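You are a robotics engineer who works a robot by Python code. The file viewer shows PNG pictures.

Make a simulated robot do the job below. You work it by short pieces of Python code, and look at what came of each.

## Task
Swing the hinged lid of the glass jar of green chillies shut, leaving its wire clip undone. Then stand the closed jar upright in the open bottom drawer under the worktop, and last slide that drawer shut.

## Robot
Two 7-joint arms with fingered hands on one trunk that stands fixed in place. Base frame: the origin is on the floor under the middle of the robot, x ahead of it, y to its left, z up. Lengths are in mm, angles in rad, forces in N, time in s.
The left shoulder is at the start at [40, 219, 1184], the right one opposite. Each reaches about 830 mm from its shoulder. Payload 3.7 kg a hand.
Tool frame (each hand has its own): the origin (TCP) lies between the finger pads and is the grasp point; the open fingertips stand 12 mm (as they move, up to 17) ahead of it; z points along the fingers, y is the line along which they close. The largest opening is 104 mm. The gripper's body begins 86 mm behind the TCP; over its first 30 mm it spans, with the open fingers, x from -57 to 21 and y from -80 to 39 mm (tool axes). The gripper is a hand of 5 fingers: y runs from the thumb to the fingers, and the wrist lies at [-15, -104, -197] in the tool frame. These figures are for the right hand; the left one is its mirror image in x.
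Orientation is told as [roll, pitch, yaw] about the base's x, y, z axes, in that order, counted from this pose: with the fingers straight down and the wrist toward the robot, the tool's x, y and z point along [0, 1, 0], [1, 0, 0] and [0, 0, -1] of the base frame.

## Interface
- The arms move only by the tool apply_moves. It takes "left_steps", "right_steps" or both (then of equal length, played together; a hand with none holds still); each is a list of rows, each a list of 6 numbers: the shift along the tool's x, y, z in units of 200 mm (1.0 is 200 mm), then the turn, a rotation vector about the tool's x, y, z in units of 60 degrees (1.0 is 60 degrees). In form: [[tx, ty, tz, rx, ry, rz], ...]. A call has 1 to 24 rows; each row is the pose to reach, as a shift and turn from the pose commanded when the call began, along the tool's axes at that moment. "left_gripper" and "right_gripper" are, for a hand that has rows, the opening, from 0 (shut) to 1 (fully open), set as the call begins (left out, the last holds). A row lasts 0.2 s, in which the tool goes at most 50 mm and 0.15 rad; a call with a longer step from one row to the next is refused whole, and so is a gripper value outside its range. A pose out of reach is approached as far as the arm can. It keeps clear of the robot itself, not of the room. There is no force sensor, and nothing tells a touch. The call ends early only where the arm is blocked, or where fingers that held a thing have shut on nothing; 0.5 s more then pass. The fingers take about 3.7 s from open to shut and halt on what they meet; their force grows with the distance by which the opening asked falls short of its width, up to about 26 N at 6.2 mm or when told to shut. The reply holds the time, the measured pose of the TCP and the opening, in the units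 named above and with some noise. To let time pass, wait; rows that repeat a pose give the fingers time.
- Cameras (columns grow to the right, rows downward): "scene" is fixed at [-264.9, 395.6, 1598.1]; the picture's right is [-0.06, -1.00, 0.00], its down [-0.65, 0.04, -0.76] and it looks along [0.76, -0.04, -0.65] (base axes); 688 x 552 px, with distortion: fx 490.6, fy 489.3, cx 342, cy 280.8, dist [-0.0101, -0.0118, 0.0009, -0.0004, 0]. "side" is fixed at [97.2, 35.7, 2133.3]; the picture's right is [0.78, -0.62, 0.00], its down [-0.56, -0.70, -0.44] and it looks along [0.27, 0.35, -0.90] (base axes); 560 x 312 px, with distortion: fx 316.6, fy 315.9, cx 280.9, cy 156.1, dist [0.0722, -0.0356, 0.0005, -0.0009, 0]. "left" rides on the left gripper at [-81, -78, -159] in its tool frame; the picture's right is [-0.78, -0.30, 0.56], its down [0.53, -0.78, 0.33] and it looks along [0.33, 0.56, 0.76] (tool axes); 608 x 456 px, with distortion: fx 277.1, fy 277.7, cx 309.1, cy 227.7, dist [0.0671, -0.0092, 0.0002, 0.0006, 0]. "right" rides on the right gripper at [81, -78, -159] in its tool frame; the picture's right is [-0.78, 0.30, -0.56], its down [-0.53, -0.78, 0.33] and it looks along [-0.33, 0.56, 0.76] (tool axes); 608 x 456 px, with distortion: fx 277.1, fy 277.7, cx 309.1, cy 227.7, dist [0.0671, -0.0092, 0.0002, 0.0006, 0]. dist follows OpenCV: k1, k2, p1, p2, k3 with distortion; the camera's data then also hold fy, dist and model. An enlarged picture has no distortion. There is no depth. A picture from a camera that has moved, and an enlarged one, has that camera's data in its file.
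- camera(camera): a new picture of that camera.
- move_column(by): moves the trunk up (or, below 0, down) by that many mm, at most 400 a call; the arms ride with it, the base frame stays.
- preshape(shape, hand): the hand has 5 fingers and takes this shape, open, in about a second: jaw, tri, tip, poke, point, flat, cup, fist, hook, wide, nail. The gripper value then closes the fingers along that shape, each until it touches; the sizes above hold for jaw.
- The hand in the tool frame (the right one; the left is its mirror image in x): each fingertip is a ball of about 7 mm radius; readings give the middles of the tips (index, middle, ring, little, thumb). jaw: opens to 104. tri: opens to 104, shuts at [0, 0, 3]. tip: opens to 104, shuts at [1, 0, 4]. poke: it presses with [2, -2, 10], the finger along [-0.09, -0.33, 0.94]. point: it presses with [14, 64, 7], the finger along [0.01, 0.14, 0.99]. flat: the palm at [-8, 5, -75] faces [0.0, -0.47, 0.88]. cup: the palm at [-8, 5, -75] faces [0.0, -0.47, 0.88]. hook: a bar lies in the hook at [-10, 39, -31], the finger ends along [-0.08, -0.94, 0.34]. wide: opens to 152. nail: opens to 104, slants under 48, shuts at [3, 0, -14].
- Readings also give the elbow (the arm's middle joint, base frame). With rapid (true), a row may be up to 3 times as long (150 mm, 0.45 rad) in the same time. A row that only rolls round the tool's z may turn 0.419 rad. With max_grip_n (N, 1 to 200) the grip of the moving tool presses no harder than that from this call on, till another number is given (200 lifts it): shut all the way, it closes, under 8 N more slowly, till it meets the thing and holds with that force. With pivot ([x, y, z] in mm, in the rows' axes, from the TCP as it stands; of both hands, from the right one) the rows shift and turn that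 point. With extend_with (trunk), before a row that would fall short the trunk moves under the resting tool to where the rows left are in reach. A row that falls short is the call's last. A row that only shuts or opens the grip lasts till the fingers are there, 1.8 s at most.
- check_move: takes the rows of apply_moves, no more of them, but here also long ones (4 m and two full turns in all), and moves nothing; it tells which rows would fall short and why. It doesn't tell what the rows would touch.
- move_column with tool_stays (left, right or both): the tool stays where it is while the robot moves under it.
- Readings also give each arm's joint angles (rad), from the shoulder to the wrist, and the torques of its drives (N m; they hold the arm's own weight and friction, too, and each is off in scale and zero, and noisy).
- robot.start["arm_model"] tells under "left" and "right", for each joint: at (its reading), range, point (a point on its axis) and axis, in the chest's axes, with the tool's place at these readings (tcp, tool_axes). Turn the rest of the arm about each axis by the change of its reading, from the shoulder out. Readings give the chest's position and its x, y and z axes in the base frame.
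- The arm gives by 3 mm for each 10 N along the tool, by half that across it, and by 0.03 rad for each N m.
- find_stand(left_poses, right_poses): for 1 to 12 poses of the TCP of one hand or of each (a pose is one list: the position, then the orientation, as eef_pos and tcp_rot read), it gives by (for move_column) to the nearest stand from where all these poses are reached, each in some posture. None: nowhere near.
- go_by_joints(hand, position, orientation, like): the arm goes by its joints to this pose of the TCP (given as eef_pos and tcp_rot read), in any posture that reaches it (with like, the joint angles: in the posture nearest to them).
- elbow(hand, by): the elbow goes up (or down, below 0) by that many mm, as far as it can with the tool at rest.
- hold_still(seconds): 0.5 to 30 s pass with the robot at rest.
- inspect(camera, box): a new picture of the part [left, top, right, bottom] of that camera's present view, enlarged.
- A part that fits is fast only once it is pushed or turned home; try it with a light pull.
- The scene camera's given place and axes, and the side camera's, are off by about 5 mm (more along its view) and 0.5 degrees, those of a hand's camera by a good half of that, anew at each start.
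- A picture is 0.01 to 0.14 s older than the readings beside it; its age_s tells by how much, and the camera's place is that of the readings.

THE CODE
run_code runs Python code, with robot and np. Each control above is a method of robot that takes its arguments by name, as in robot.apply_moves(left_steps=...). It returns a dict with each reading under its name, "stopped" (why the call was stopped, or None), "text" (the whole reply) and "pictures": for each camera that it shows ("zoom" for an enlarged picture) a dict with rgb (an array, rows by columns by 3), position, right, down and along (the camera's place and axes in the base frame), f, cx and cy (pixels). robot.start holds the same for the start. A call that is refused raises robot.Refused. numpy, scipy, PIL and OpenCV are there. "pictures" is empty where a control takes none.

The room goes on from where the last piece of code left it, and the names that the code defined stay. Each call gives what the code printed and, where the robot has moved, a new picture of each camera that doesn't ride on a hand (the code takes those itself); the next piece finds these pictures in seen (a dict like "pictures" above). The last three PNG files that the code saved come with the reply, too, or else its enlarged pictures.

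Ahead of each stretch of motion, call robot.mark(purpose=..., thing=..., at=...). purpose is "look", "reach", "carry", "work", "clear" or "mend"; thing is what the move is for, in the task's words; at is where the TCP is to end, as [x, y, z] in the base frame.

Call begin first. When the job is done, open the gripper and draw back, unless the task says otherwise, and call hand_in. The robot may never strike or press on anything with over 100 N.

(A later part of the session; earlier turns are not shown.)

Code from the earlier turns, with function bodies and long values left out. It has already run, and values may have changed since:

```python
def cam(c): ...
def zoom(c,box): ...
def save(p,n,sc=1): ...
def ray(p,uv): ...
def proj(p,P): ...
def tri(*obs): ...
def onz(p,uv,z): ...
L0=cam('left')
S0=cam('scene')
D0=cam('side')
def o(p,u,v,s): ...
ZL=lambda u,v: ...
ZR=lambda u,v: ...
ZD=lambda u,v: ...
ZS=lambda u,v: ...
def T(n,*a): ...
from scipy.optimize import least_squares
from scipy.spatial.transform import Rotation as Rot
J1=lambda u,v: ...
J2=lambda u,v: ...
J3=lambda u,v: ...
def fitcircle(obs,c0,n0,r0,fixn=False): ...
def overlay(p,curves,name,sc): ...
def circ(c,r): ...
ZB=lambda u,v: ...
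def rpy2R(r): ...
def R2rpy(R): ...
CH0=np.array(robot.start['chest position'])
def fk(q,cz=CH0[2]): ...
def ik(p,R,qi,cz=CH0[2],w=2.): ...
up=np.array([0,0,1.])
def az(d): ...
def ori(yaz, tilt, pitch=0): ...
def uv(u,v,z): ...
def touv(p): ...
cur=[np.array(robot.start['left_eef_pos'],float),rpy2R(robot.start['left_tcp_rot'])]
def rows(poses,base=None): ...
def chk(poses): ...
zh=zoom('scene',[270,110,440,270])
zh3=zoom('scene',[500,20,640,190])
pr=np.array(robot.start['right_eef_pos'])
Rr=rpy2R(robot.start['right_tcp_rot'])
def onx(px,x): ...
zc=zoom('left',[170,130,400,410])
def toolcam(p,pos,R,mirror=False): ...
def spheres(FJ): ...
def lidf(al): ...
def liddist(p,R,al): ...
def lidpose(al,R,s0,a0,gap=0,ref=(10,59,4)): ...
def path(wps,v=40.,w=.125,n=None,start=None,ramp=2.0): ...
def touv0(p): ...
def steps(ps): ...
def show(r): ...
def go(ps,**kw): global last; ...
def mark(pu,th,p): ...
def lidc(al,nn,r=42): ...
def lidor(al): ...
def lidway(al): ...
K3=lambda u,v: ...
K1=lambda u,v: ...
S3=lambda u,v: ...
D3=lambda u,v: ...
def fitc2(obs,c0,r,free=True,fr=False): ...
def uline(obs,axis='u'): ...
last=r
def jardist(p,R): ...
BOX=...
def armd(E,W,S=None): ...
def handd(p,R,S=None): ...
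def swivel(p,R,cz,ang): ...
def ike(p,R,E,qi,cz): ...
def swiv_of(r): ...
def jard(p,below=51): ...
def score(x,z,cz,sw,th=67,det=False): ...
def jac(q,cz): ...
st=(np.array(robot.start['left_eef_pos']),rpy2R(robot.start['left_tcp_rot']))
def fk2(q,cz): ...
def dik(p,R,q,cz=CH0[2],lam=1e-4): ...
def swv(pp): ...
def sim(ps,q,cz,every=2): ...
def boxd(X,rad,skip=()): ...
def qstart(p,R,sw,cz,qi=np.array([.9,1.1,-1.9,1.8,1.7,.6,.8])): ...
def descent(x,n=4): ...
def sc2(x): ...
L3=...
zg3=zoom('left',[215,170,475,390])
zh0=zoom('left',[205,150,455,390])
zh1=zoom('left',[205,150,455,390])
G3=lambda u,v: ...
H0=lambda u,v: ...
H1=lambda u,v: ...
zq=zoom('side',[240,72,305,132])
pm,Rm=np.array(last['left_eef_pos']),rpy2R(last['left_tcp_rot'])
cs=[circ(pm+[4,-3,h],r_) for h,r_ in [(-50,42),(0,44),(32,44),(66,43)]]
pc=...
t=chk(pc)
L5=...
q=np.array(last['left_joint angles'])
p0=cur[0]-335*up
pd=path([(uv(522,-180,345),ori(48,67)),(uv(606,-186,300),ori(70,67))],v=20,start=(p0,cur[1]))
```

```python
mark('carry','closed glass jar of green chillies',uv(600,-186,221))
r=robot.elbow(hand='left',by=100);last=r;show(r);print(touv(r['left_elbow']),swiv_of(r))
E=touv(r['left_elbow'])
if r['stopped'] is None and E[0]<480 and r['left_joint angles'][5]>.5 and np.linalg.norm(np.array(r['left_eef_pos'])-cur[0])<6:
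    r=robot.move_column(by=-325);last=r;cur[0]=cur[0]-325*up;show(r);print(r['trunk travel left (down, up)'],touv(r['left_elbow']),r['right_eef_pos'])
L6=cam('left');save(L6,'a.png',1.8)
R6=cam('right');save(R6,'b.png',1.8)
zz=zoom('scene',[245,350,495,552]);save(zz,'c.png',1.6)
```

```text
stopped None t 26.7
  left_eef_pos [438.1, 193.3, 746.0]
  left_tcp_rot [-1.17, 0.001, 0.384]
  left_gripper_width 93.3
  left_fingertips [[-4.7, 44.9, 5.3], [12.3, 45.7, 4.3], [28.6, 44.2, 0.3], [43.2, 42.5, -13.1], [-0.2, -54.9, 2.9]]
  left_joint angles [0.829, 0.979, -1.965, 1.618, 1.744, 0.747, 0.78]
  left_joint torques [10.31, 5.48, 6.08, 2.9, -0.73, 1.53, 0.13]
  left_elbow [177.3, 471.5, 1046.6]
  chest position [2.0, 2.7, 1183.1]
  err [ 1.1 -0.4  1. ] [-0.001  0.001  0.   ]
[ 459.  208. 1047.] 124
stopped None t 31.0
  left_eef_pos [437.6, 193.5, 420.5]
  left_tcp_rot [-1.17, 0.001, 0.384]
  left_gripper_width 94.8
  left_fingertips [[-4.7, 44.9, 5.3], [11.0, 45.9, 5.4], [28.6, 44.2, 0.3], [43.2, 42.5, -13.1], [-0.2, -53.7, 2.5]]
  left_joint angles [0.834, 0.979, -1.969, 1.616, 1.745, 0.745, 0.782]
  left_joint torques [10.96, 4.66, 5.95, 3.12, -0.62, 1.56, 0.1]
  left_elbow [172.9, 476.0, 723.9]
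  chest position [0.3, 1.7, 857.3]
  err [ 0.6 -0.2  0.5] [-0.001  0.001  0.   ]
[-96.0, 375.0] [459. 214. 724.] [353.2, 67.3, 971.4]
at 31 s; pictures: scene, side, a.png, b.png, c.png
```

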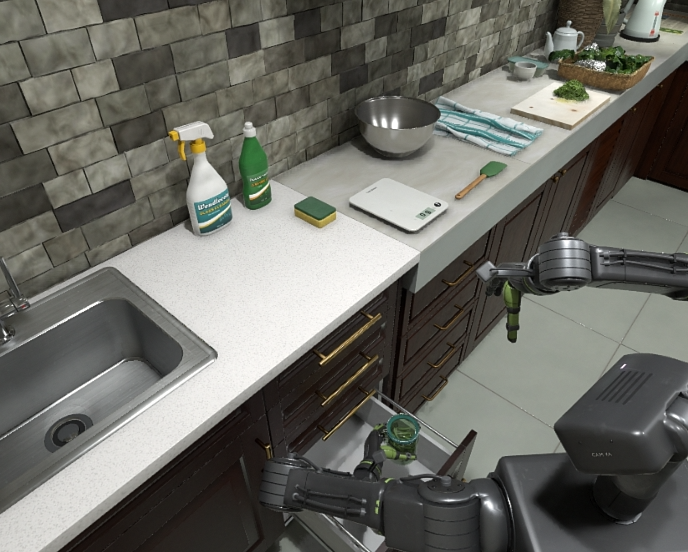

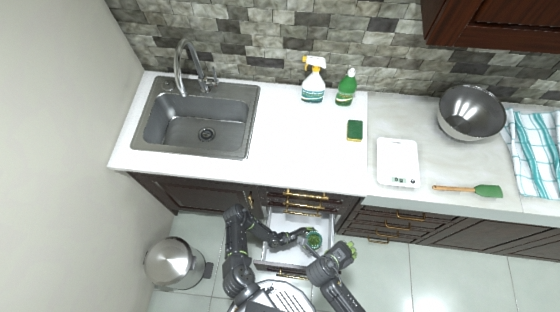

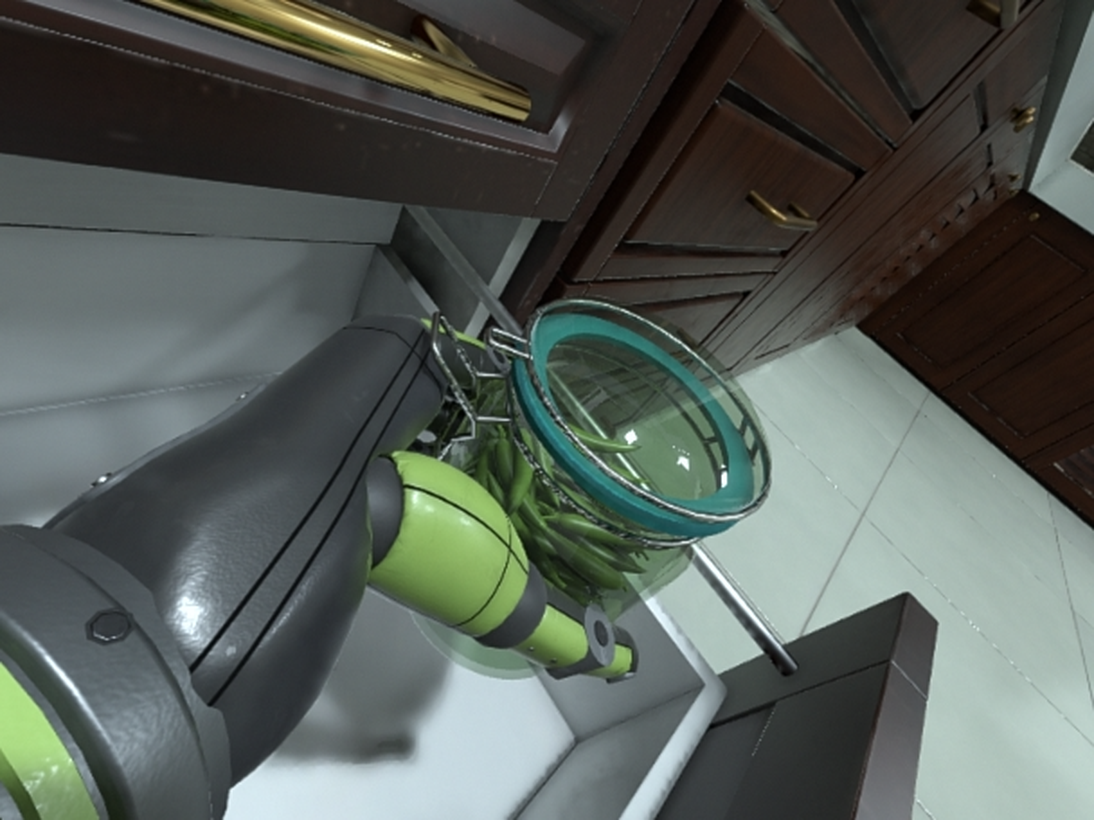

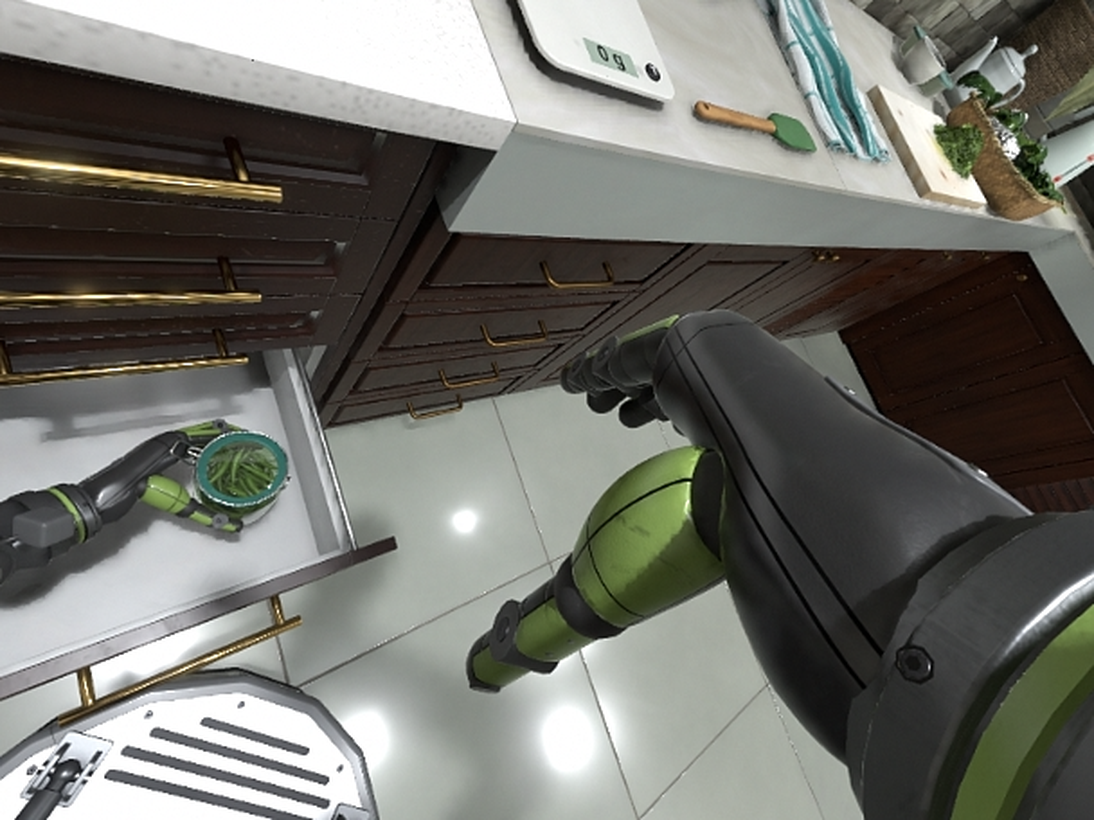

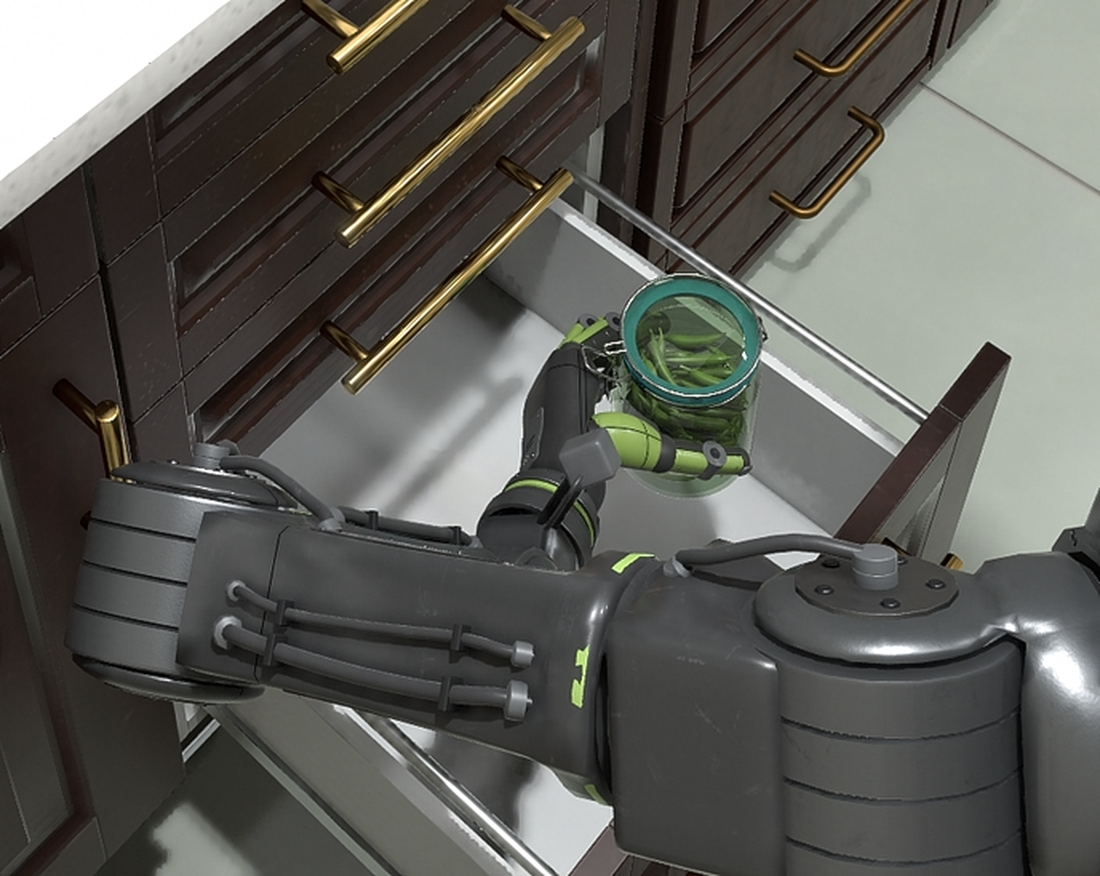

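```python
A6=lambda u,v:o(L6,u,v,1.8);B6=lambda u,v:o(R6,u,v,1.8);A5=lambda u,v:o(L5,u,v,1.8);S6=lambda u,v:o(zz,u,v,1.6)
def TU(n,*a):
    x,e=tri(*a);print(n,touv(x),e)
TU('floor FR',A6(577,741),ZL(797,242),ZR(487,473),B6(321,557))
TU('front top R inner',A6(907,592),A5(572,743),S6(988,341),B6(392,537))
TU('front top R outer',A6(937,621),A5(582,762),S6(1010,357),B6(397,548))
TU('rail R front',A6(789,668),A5(511,788),S6(925,418),B6(356,547))
TU('h3 right',A6(529,105),S6(567,176),B6(247,360))
TU('upper front bottom right',A6(567,221),S6(601,124))
print('floor right line',uline([A6(577,741),A6(540,680),A5(345,658),A5(418,812),S3(515,280),S3(830,515),ZL(797,242),ZL(500,192)]))
for z in [160,170,180]:
    print(z,'back wall foot',touv(onz(*A6(0,414),z)),touv(onz(*A6(280,374),z)),'front foot',touv(onz(*A6(513,818),z)),touv(onz(*A6(577,741),z)))
print('back wall top',touv(onz(*A6(0,224),328)),touv(onz(*A6(378,244),328)))
print('upper front bottom',uline([A6(0,154),A6(567,221),S3(124,538),S6(601,124)],'v'))
zf=zoom('left',[250,340,430,456]);save(zf,'a.png',1.8)
```

```text
floor FR [ 336. -285.  171.] [4.1, 2.9, 4.4, 2.4]
front top R inner [ 322. -318.  434.] [0.9, 3.1, 3.1, 1.9]
front top R outer [ 306. -318.  434.] [0.4, 3.9, 3.2, 3.8]
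rail R front [ 328. -280.  380.] [4.4, 6.8, 9.4, 7.7]
h3 right [ 566. -197.  508.] [1.1, 2.6, 3.6]
upper front bottom right [ 597. -286.  449.] [9.0, 9.0]
floor right line (array([-271.3,  190.5]), array([ 0.7,  0.4,  1.6,  4.6, -0.9, -2.1, -5.2,  1. ]))
160 back wall foot [739. -61. 160.] [ 738. -233.  160.] front foot [ 331. -218.  160.] [ 330. -290.  160.]
170 back wall foot [731. -61. 170.] [ 730. -228.  170.] front foot [ 333. -214.  170.] [ 333. -283.  170.]
180 back wall foot [723. -60. 180.] [ 722. -223.  180.] front foot [ 335. -209.  180.] [ 335. -277.  180.]
back wall top [717. -75. 328.] [ 717. -272.  328.]
upper front bottom (array([610.4, 434.6]), array([-0.3,  0.3, -0.1,  0.1]))
at 31 s; pictures: a.png
```

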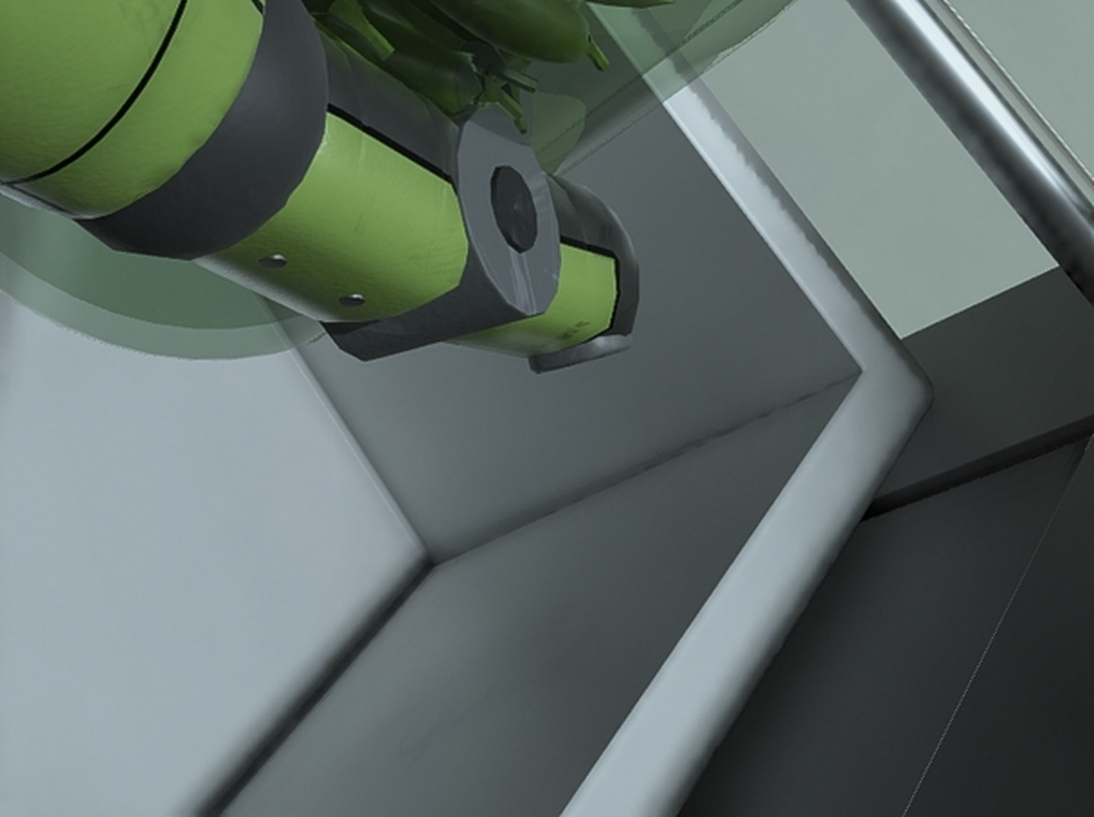

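```python
BOX.update({'front':([302,-325,130],[323,126,440]),'railR':([322,-296,150],[720,-270,376]),'railL':([322,74,150],[720,94,376]),'handles':([556,-203,500],[605,3,800]),'cab':([601,-400,432],[1100,900,870]),'floor':([322,-280,150],[720,78,180]),'back':([712,-280,150],[730,80,330]),'h0':([258,-202,395],[304,2,425])})
BA=np.array([b[0] for b in BOX.values()],float);BB=np.array([b[1] for b in BOX.values()],float);BK=list(BOX)
def jard(p):
    X=np.vstack([circ(p+h*up,45)[::4] for h in [-52,0,40,74]]);return boxd(X,np.zeros(len(X)),skip=('floor',))
q=np.array(last['left_joint angles'])
pd=path([(uv(520,-182,358),ori(48,67)),(uv(594,-180,322),ori(68,67))],v=18,w=.08)
qd=sim(pd,q,858,1)
qe=sim(path([(uv(594,-180,226),ori(68,67))],v=10,start=(uv(594,-180,255),ori(68,67))),qd,791,4)
t=chk(pd);print(t,steps(pd))
mn=99;qq=q
for p,R in pd:
    qq,e,pp=dik(p,R,qq,858);mn=min(mn,armd(pp[3],pp[5])[0],handd(p,R)[0],jard(p)[0])
print(mn)
if t.startswith('every') and mn>20:
    r=go(pd);print(touv(r['left_elbow']),swiv_of(r))
    L7=cam('left');save(L7,'a.png',1.8)
    R7=zoom('right',[0,170,230,400]);save(R7,'b.png',1.8)
    zz7=zoom('scene',[245,350,495,552]);save(zz7,'c.png',1.6)
```

```text
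[ 449. -173.  417.] E [462. 208. 718.] sw 123 [ 0.82  0.97 -1.96  1.61  1.77  0.76  0.76] 0 (37.4, 'doorh') (58.9, 'handles') (52.3, 'railR')
[ 457. -175.  408.] E [459. 203. 710.] sw 122 [ 0.79  0.94 -1.95  1.58  1.83  0.79  0.74] 0 (39.9, 'doorh') (60.8, 'handles') (50.4, 'railR')
[ 468. -177.  397.] E [455. 196. 699.] sw 121 [ 0.76  0.9  -1.93  1.54  1.9   0.84  0.71] 0 (37.2, 'front') (64.7, 'handles') (48.0, 'railR')
[ 480. -179.  387.] E [451. 189. 689.] sw 119 [ 0.74  0.87 -1.9   1.49  1.97  0.88  0.69] 0 (32.1, 'front') (63.2, 'cab') (46.0, 'railR')
[ 493. -181.  377.] E [446. 182. 680.] sw 117 [ 0.71  0.83 -1.88  1.45  2.04  0.91  0.67] 0 (29.1, 'front') (57.6, 'cab') (44.5, 'railR')
[ 505. -182.  368.] E [441. 175. 670.] sw 115 [ 0.69  0.79 -1.86  1.39  2.1   0.94  0.66] 0 (27.5, 'front') (54.4, 'cab') (43.4, 'railR')
[ 519. -182.  359.] E [435. 167. 662.] sw 113 [ 0.67  0.75 -1.83  1.34  2.16  0.97  0.65] 0 (26.9, 'front') (53.2, 'cab') (37.3, 'cab')
[ 533. -182.  350.] E [430. 159. 654.] sw 111 [ 0.65  0.72 -1.81  1.28  2.21  1.    0.65] 0 (27.9, 'front') (52.5, 'cab') (24.7, 'cab')
[ 547. -182.  343.] E [425. 151. 646.] sw 109 [ 0.64  0.68 -1.79  1.22  2.26  1.01  0.65] 0 (30.4, 'front') (52.2, 'cab') (17.8, 'cab')
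[ 562. -182.  335.] E [419. 141. 639.] sw 107 [ 0.63  0.64 -1.76  1.15  2.31  1.02  0.65] 0 (34.2, 'front') (52.3, 'cab') (22.8, 'cab')
[ 578. -181.  328.] E [412. 130. 632.] sw 105 [ 0.62  0.59 -1.74  1.07  2.36  1.03  0.65] 0 (39.2, 'front') (54.0, 'cab') (29.7, 'cab')
[ 590. -180.  324.] E [408. 122. 627.] sw 104 [ 0.62  0.56 -1.72  1.01  2.39  1.03  0.65] 0 (43.9, 'front') (56.4, 'cab') (34.5, 'cab')
[ 594. -180.  322.] E [406. 119. 626.] sw 103 [ 0.62  0.55 -1.71  0.99  2.4   1.03  0.66] 0 (45.5, 'front') (54.7, 'back') (36.0, 'cab')
[ 594. -180.  253.] E [404. 117. 557.] sw 104 [ 0.62  0.54 -1.71  0.97  2.4   1.02  0.66] 0 (20.2, 'railL') (54.7, 'back') (45.0, 'railR')
[ 594. -180.  226.] E [383.  97. 541.] sw 105 [ 0.58  0.44 -1.73  0.76  2.35  0.97  0.77] 0 (16.4, 'railL') (54.7, 'back') (45.0, 'railR')
every row is in reach
left fingertips at the last pose, as now bent (base frame): [[571.0, 332.0, 325.0], [566.0, 335.0, 310.0], [555.0, 338.0, 296.0], [538.0, 343.0, 288.0], [531.0, 241.0, 321.0]] (13, np.float64(17.1), 0.075)
17.8
at 31 s; pictures: scene, side
```

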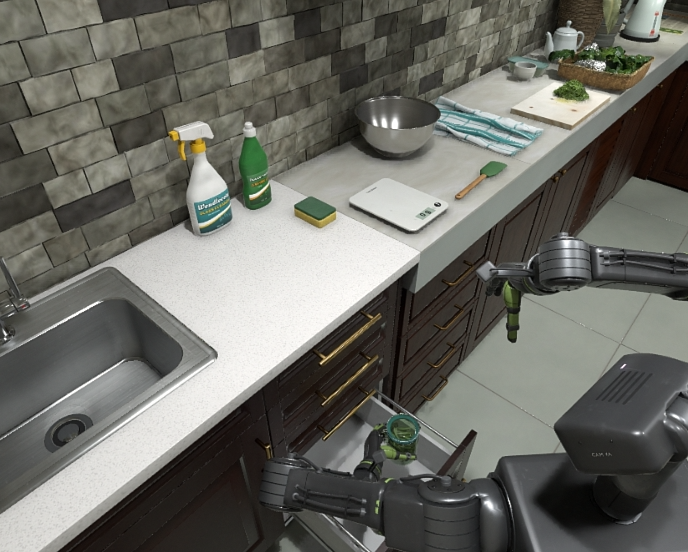

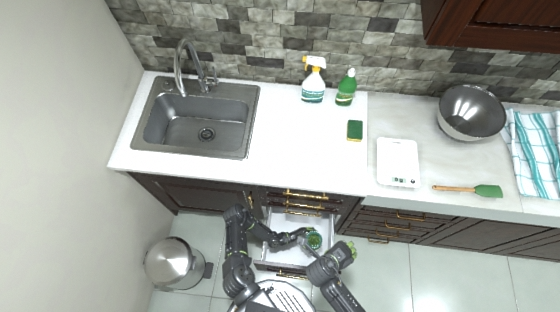

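```python
pd=path([(uv(522,-190,346),ori(46,67)),(uv(603,-186,311),ori(70,67))],v=18,w=.08)
qd=sim(pd,q,858,1)
qe=sim(path([(uv(603,-186,226),ori(70,67))],v=10,start=(uv(603,-186,246),ori(70,67))),qd,793,4)
t=chk(pd);print(t,steps(pd))
mn=99;qq=q
for p,R in pd:
    qq,e,pp=dik(p,R,qq,858);mn=min(mn,armd(pp[3],pp[5])[0],handd(p,R)[0],jard(p)[0])
print(mn)
if t.startswith('every') and mn>22:
    mark('carry','closed glass jar of green chillies',uv(603,-186,232))
    r=go(pd);print(touv(r['left_elbow']),swiv_of(r))
    L7=cam('left');save(L7,'a.png',1.8)
    R7=zoom('right',[0,170,230,400]);save(R7,'b.png',1.8)
    zz7=zoom('scene',[245,350,495,552]);save(zz7,'c.png',1.6)
```

```text
[ 449. -173.  416.] E [462. 207. 717.] sw 123 [ 0.82  0.96 -1.96  1.61  1.77  0.76  0.77] 0 (37.3, 'doorh') (59.2, 'handles') (51.9, 'railR')
[ 457. -177.  406.] E [459. 201. 708.] sw 122 [ 0.8   0.93 -1.95  1.56  1.82  0.79  0.75] 0 (40.0, 'doorh') (62.3, 'handles') (48.5, 'railR')
[ 468. -181.  393.] E [455. 192. 697.] sw 121 [ 0.77  0.89 -1.93  1.51  1.88  0.82  0.74] 0 (36.2, 'railL') (64.8, 'railR') (44.4, 'railR')
[ 480. -184.  380.] E [450. 183. 686.] sw 120 [ 0.74  0.84 -1.91  1.45  1.93  0.86  0.73] 0 (30.0, 'railL') (62.4, 'railR') (40.9, 'railR')
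[ 492. -187.  369.] E [444. 175. 675.] sw 118 [ 0.71  0.8  -1.89  1.39  1.99  0.88  0.72] 0 (26.7, 'railL') (62.2, 'cab') (38.1, 'railR')
[ 504. -189.  358.] E [439. 167. 666.] sw 116 [ 0.69  0.76 -1.87  1.33  2.04  0.91  0.72] 0 (26.2, 'railL') (60.5, 'cab') (36.1, 'railR')
[ 517. -190.  349.] E [433. 159. 657.] sw 115 [ 0.67  0.72 -1.85  1.27  2.09  0.93  0.71] 0 (27.9, 'railL') (59.4, 'cab') (35.1, 'railR')
[ 530. -190.  341.] E [427. 152. 649.] sw 113 [ 0.66  0.69 -1.82  1.21  2.14  0.95  0.71] 0 (32.2, 'railL') (58.7, 'cab') (31.0, 'cab')
[ 544. -190.  334.] E [421. 143. 642.] sw 110 [ 0.64  0.65 -1.8   1.15  2.2   0.97  0.7 ] 0 (35.5, 'front') (59.1, 'cab') (27.3, 'cab')
[ 558. -190.  327.] E [415. 134. 634.] sw 108 [ 0.63  0.61 -1.77  1.09  2.25  0.98  0.69] 0 (37.2, 'front') (58.3, 'railR') (31.2, 'cab')
[ 572. -189.  321.] E [408. 124. 628.] sw 106 [ 0.62  0.56 -1.74  1.02  2.31  0.99  0.69] 0 (40.2, 'front') (54.7, 'railR') (36.1, 'railR')
[ 588. -188.  315.] E [401. 114. 622.] sw 103 [ 0.61  0.52 -1.71  0.94  2.36  0.99  0.68] 0 (41.5, 'innerfront') (51.8, 'railR') (37.3, 'railR')
[ 599. -187.  312.] E [396. 105. 618.] sw 102 [ 0.61  0.49 -1.69  0.88  2.39  0.99  0.68] 0 (43.5, 'innerfront') (49.9, 'back') (38.5, 'railR')
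[ 603. -186.  311.] E [394. 102. 616.] sw 101 [ 0.61  0.47 -1.69  0.86  2.41  0.99  0.68] 0 (44.3, 'innerfront') (46.4, 'back') (39.0, 'railR')
[ 603. -186.  244.] E [392. 100. 550.] sw 101 [ 0.61  0.46 -1.69  0.84  2.4   0.99  0.69] 0 (27.4, 'railL') (46.4, 'back') (39.0, 'railR')
[ 603. -186.  226.] E [376.  84. 539.] sw 102 [ 0.59  0.39 -1.7   0.68  2.36  0.94  0.78] 0 (25.4, 'front') (46.4, 'back') (39.0, 'railR')
every row is in reach
left fingertips at the last pose, as now bent (base frame): [[580.0, 335.0, 314.0], [575.0, 338.0, 299.0], [564.0, 341.0, 285.0], [547.0, 345.0, 276.0], [543.0, 243.0, 310.0]] (14, np.float64(17.8), 0.075)
26.2
stopped None t 34.3
  left_eef_pos [557.4, 293.7, 311.3]
  left_tcp_rot [-1.169, 0.001, 1.218]
  left_gripper_width 94.0
  left_fingertips [[-6.4, 44.5, 5.1], [11.4, 45.9, 4.1], [28.6, 44.2, 0.3], [43.2, 42.5, -13.1], [0.0, -54.7, 2.9]]
  left_joint angles [0.593, 0.468, -1.648, 0.833, 2.372, 0.969, 0.681]
  left_joint torques [13.69, 4.06, 3.93, 1.12, -1.01, 1.5, 0.12]
  left_elbow [200.3, 346.6, 617.4]
  chest position [0.3, 1.5, 858.0]
  err [-0.5 -1.2  0.3] [-0.001  0.001 -0.004]
[387. 103. 617.] 100
at 34 s; pictures: scene, side, a.png, b.png, c.png
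```

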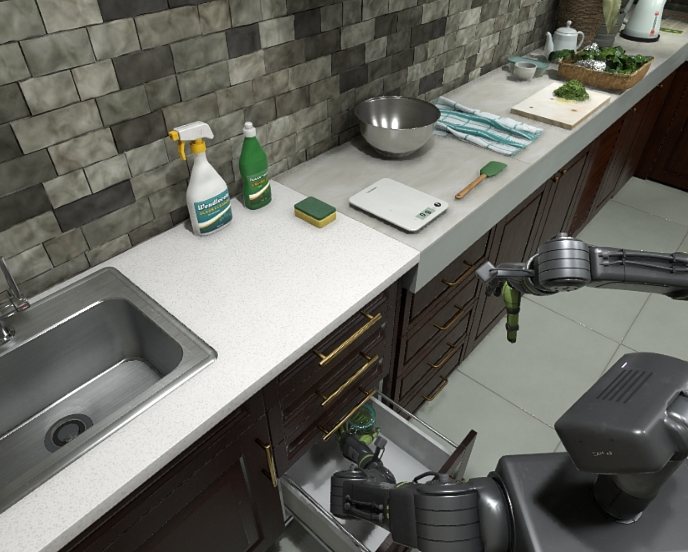

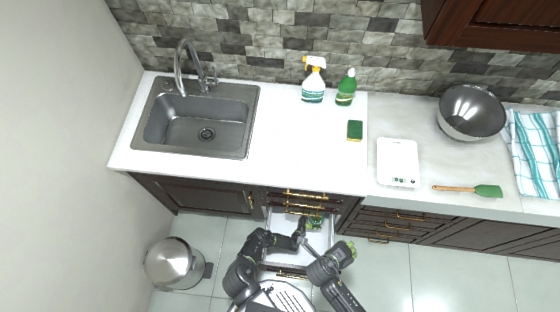

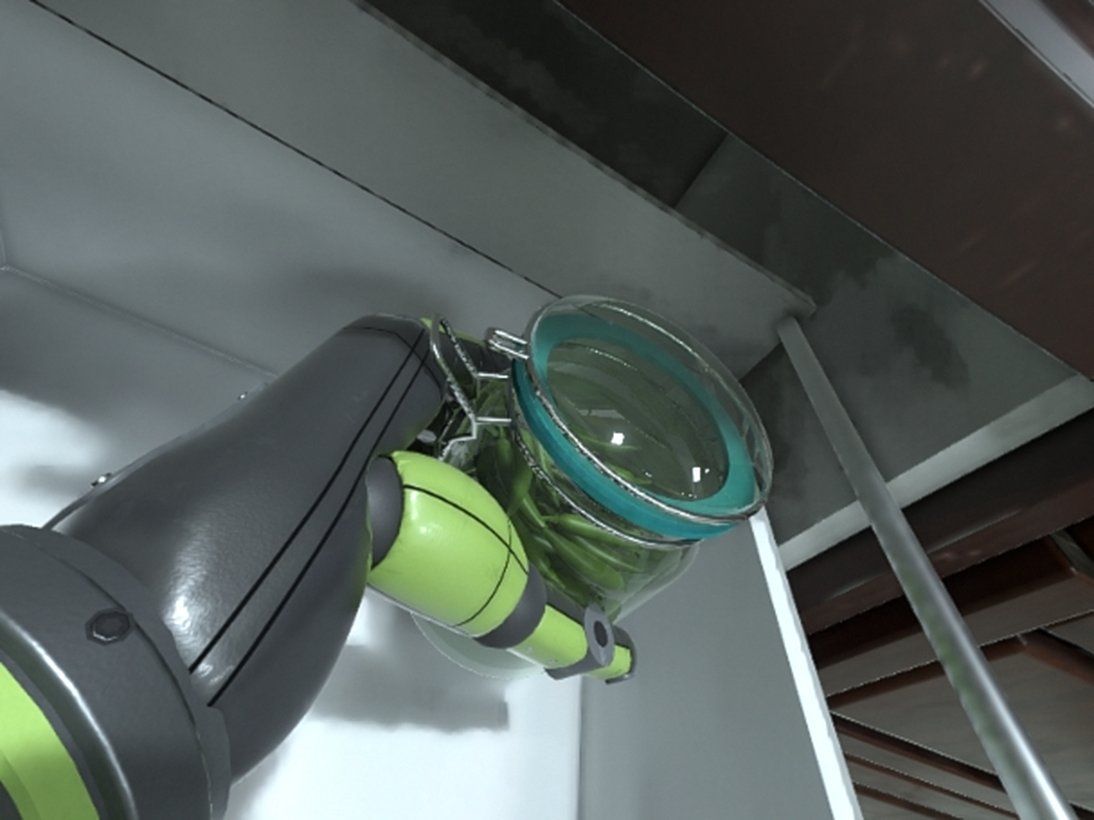

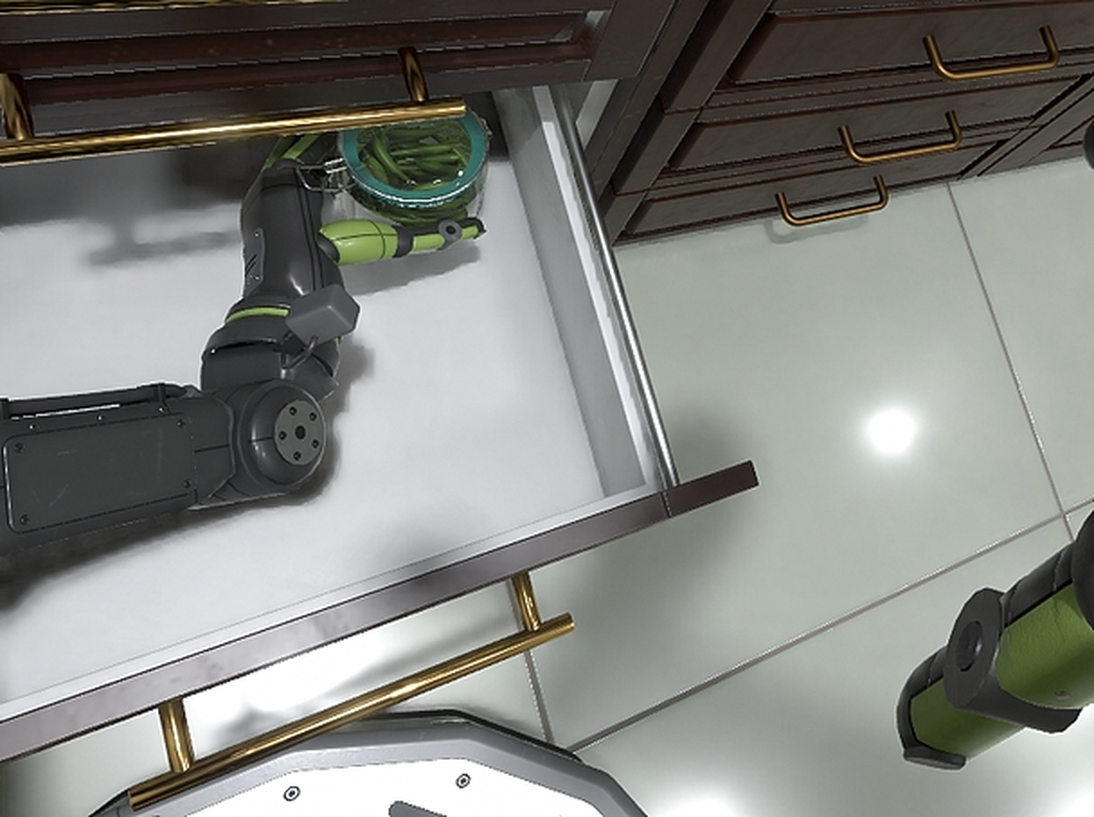

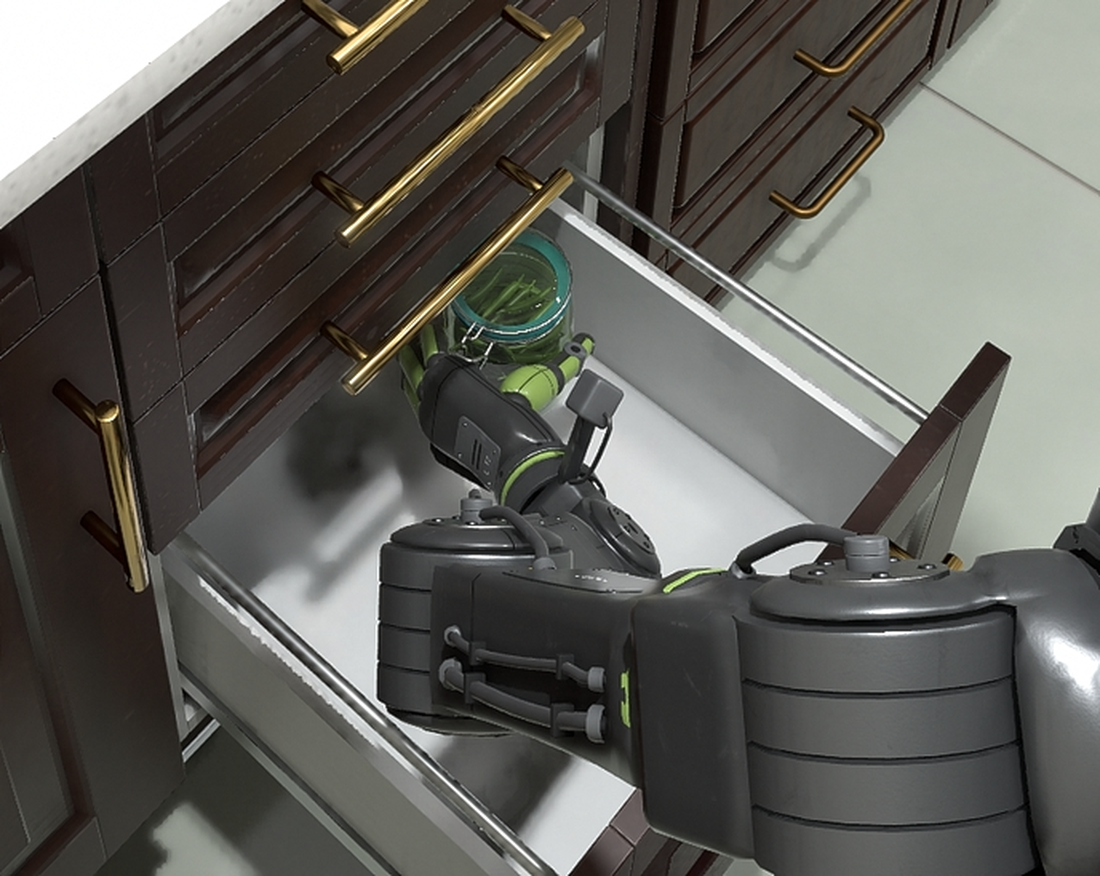

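```python
A7=lambda u,v:o(L7,u,v,1.8);B7=lambda u,v:o(R7,u,v,1.8);ZF=lambda u,v:o(zf,u,v,1.8);A3=lambda u,v:o(L3,u,v,1.6)
def which(p):
    if np.allclose(p['position'],S0['position']): return 0
    if np.allclose(p['position'],D0['position']): return 1
    if abs(p['position'][0]-276.6)<6 and abs(p['position'][1]-147.6)<6: return 3
    return 2
PTS={'floorFR':[ZF(433,565),ZL(797,242)],
 'boxFR':[ZF(861,373),ZL(812,206),B7(647,484),ZR(506,468)],
 'ftRi':[A6(907,592),A5(572,743),S6(988,341),B7(752,460),ZL(858,126),ZR(572,454)],
 'ftRo':[A6(937,621),A5(582,762),S6(1010,357),B7(759,484),ZL(886,129),ZR(577,470)],
 'ftLi':[ZL(751,668),D3(293,487),ZS(471,741)],'ftLo':[ZL(779,678),D3(290,503),ZS(497,765)],
 'h3R':[A6(527,104),S6(567,176),B7(464,108),ZL(491,179),ZR(383,240)],
 'h3L':[ZL(436,387),ZR(88,293),D3(461,213),S3(327,360)],
 'h2L':[ZL(397,365),ZR(47,242),D3(461,166),S3(322,206)],'h2R':[ZL(463,125),ZR(394,190),D3(701,191),S6(578,25),B6(261,297)],
 'h1R':[ZL(421,50),ZR(408,120),D3(724,137),B6(281,194),A5(488,198)],
 'h0L':[ZL(873,537),ZR(182,665),D3(423,574),S3(762,824),B7(132,802)],'h0R':[ZL(917,290),ZR(451,560),D3(647,600),S3(963,545),B7(572,622)],
 'corner':[(L0,(703/1.6,162/1.6)),ZR(657,38),ZD(738,141),B6(517,121),A5(783,37)],
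 'cbaseB':[J1(460,599),J2(451,476),K3(392,592),G3(575,359)],
 'lever':[J1(456,713),K1(757,553),K3(542,612),G3(404,431)],
 'hingeB':[J1(586,389),J2(706,352),K1(358,259),K3(268,91)]}
LNS={'floorR':('u',[ZF(425,552),ZF(300,355),A5(345,658),A5(418,812),A7(581,690),A7(578,810),S3(515,280),S3(830,515),ZL(500,192),B7(604,494),B7(515,170),D3(724,250)]),
 'floorB':('v',[A6(0,414),A6(280,374),A7(8,267),A7(275,376)]),
 'backtop':('v',[A6(0,224),A6(378,244),A7(30,0),A7(556,296)]),
 'railR':('u',[A6(789,668),A6(697,556),A7(789,325),A7(1055,818),A5(511,788),S3(620,178),S3(930,393),ZL(840,186),ZL(500,139),B7(672,485),B7(560,100)]),
 'upperbot':('v',[A6(0,154),A6(567,221),S3(124,538),S6(601,124),A7(558,0),A7(1090,378)])}
KN=[(o(zh,372,695,1.4),st[0]+st[1]@[0,-60,2]),(o(zh,322,467,1.4),st[0]+st[1]@[11,59,4]),(o(zh3,303,510,1.4),pr+Rr@[6,59,3]),(o(zh3,464,676,1.4),pr+Rr@[0,-60,2]),
    (o(zc,643,640,1.6),st[0]+st[1]@[0,-60,2]),(o(zc,517,220,1.6),st[0]+st[1]@[-6,59,3])]
def prep(ob):
    p,uv_=ob;O,d=ray(p,uv_);M=np.stack([p['right'],p['down'],p['along']],1);return which(p),O,M,M.T@d
PP={k:[prep(a) for a in v] for k,v in PTS.items()};LL={k:(v[0],[prep(a) for a in v[1]]) for k,v in LNS.items()};KK=[(prep(a),X) for a,X in KN]
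def cray(ob,C):
    w,O,M,d=ob;return O+M@C[w,:3],M@(d+np.cross(C[w,3:],d))
def resid(x):
    C=x[:24].reshape(4,6);e=list((C/np.array([[4,4,7,.007,.007,.007]]*2+[[2.5,2.5,3,.004,.004,.004]]*2)).ravel());yaw=x[24];i=25
    e.append(yaw/.3)
    for k,v in PP.items():
        X=x[i:i+3];i+=3
        for ob in v:
            O,d=cray(ob,C);e+=list(np.cross(X-O,d)/(.6+np.linalg.norm(X-O)*(.002 if ob[0]>1 else .0006)))
    for k,(a,v) in LL.items():
        dirv=az(45+yaw) if a=='u' else az(135+yaw);X=x[i]*(az(135+yaw) if a=='u' else az(45+yaw))+x[i+1]*up;i+=2
        for ob in v:
            O,d=cray(ob,C);n=np.cross(d,dirv);n/=np.linalg.norm(n);e.append((X-O)@n/(.6+np.linalg.norm(np.cross(X-O,dirv))*(.0025 if ob[0]>1 else .0008)))
    for ob,X in KK:
        O,d=cray(ob,C);e+=list(np.cross(X-O,d)/1.5)
    return np.array(e)
x0=np.r_[np.zeros(25),np.concatenate([tri(*v)[0] for v in PTS.values()]),np.concatenate([uline(v[1],v[0])[0] for v in LNS.values()])]
sol=least_squares(resid,x0,loss='soft_l1',x_scale='jac');x=sol.x;CC=x[:24].reshape(4,6);sd=np.sqrt(np.diag(np.linalg.inv(sol.jac.T@sol.jac)))
print(CC.round(4),x[24],np.sqrt((sol.fun**2).mean()));i=25
for k in PTS: print(k,touv0(x[i:i+3]).round(1),sd[i:i+3].round(1));i+=3
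for k in LNS: print(k,x[i:i+2].round(1),sd[i:i+2].round(1));i+=2
def fix(p):
    q_=dict(p);w=which(p);M=np.stack([p['right'],p['down'],p['along']],1);q_['position']=p['position']+M@CC[w,:3];M=M@Rot.from_rotvec(CC[w,3:]).as_matrix()
    q_['right'],q_['down'],q_['along']=M.T;return q_
```

```text
[[-9.0790e-01  1.5312e+00 -6.1561e+00 -2.0000e-04  2.7000e-03 -1.0000e-03]
 [-1.3720e+00 -2.9710e-01  1.9477e+00 -2.6000e-03 -1.9000e-03 -2.0000e-03]
 [ 2.2766e+00  1.1495e+00  1.1190e-01  2.3000e-03  1.0000e-03  3.8000e-03]
 [ 1.7606e+00  7.5180e-01 -2.2434e+00 -3.4000e-03 -6.4000e-03  3.6000e-03]] 0.08157493020761383 0.35914763002509636
floorFR [ 332.4 -277.   182.1] [3.1 5.3 9.3]
boxFR [ 332.6 -275.7  325.2] [1.9 2.4 3.2]
ftRi [ 319.8 -318.3  434. ] [1.6 1.7 1.8]
ftRo [ 303.6 -317.6  434.5] [1.6 1.7 1.8]
ftLi [318.1 126.3 439.1] [1.8 1.5 5.6]
ftLo [301.9 125.8 437.2] [1.9 1.7 6.3]
h3R [ 562.7 -194.7  510.5] [2.  1.1 1.6]
h3L [562.8   4.7 511.9] [2.3 1.5 4.7]
h2L [561.7   4.9 655.4] [2.1 1.3 3.9]
h2R [ 563.6 -195.6  651.3] [2.5 1.2 3.8]
h1R [ 562.4 -195.4  796.8] [1.9 1.1 1.8]
h0L [263.    3.4 405.9] [1.6 1.5 4.6]
h0R [ 264.4 -195.9  403.2] [2.1 1.7 4.9]
corner [ 562.4 -339.8  899.2] [2.  1.1 1.4]
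cbaseB [880.3 124.6 997.5] [1.2 1.6 1.3]
lever [878.7 136.1 965.9] [1.  1.5 1.1]
hingeB [ 926.1   52.2 1008.2] [1.4 1.8 1.1]
floorR [-273.5  188.5] [3.8 5. ]
floorB [707.6 198.6] [22.  25.2]
backtop [721.6 325. ] [7.4 4.4]
railR [-281.  376.] [2.6 1.5]
upperbot [603.9 438.4] [1.6 1.1]
at 34 s; pictures: none, as the robot has not moved
```

```python
r=robot.move_column(by=-62);last=r;cur[0]=cur[0]-62*up;show(r);print(r['trunk travel left (down, up)'],touv(r['left_elbow']))
L8=cam('left');save(L8,'a.png',1.8)
zh8=zoom('left',[205,150,455,390]);save(zh8,'b.png',1.8)
zz8=zoom('scene',[300,380,430,490]);save(zz8,'c.png',1.6)
```

```text
stopped None t 35.6
  left_eef_pos [559.3, 293.5, 249.9]
  left_tcp_rot [-1.169, 0.0, 1.225]
  left_gripper_width 94.0
  left_fingertips [[-6.4, 44.5, 5.1], [11.4, 45.9, 4.1], [28.6, 44.2, 0.3], [43.2, 42.5, -13.1], [0.0, -54.7, 2.9]]
  left_joint angles [0.613, 0.473, -1.686, 0.848, 2.409, 0.99, 0.682]
  left_joint torques [13.01, 3.36, 3.8, 0.36, -1.0, 1.42, 0.17]
  left_elbow [207.0, 345.9, 557.0]
  chest position [0.7, 2.9, 795.1]
  err [ 1.4 -1.4  0.9] [0.    0.    0.003]
[-34.0, 437.0] [391.  98. 557.]
at 36 s; pictures: scene, side, a.png, b.png, c.png
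```

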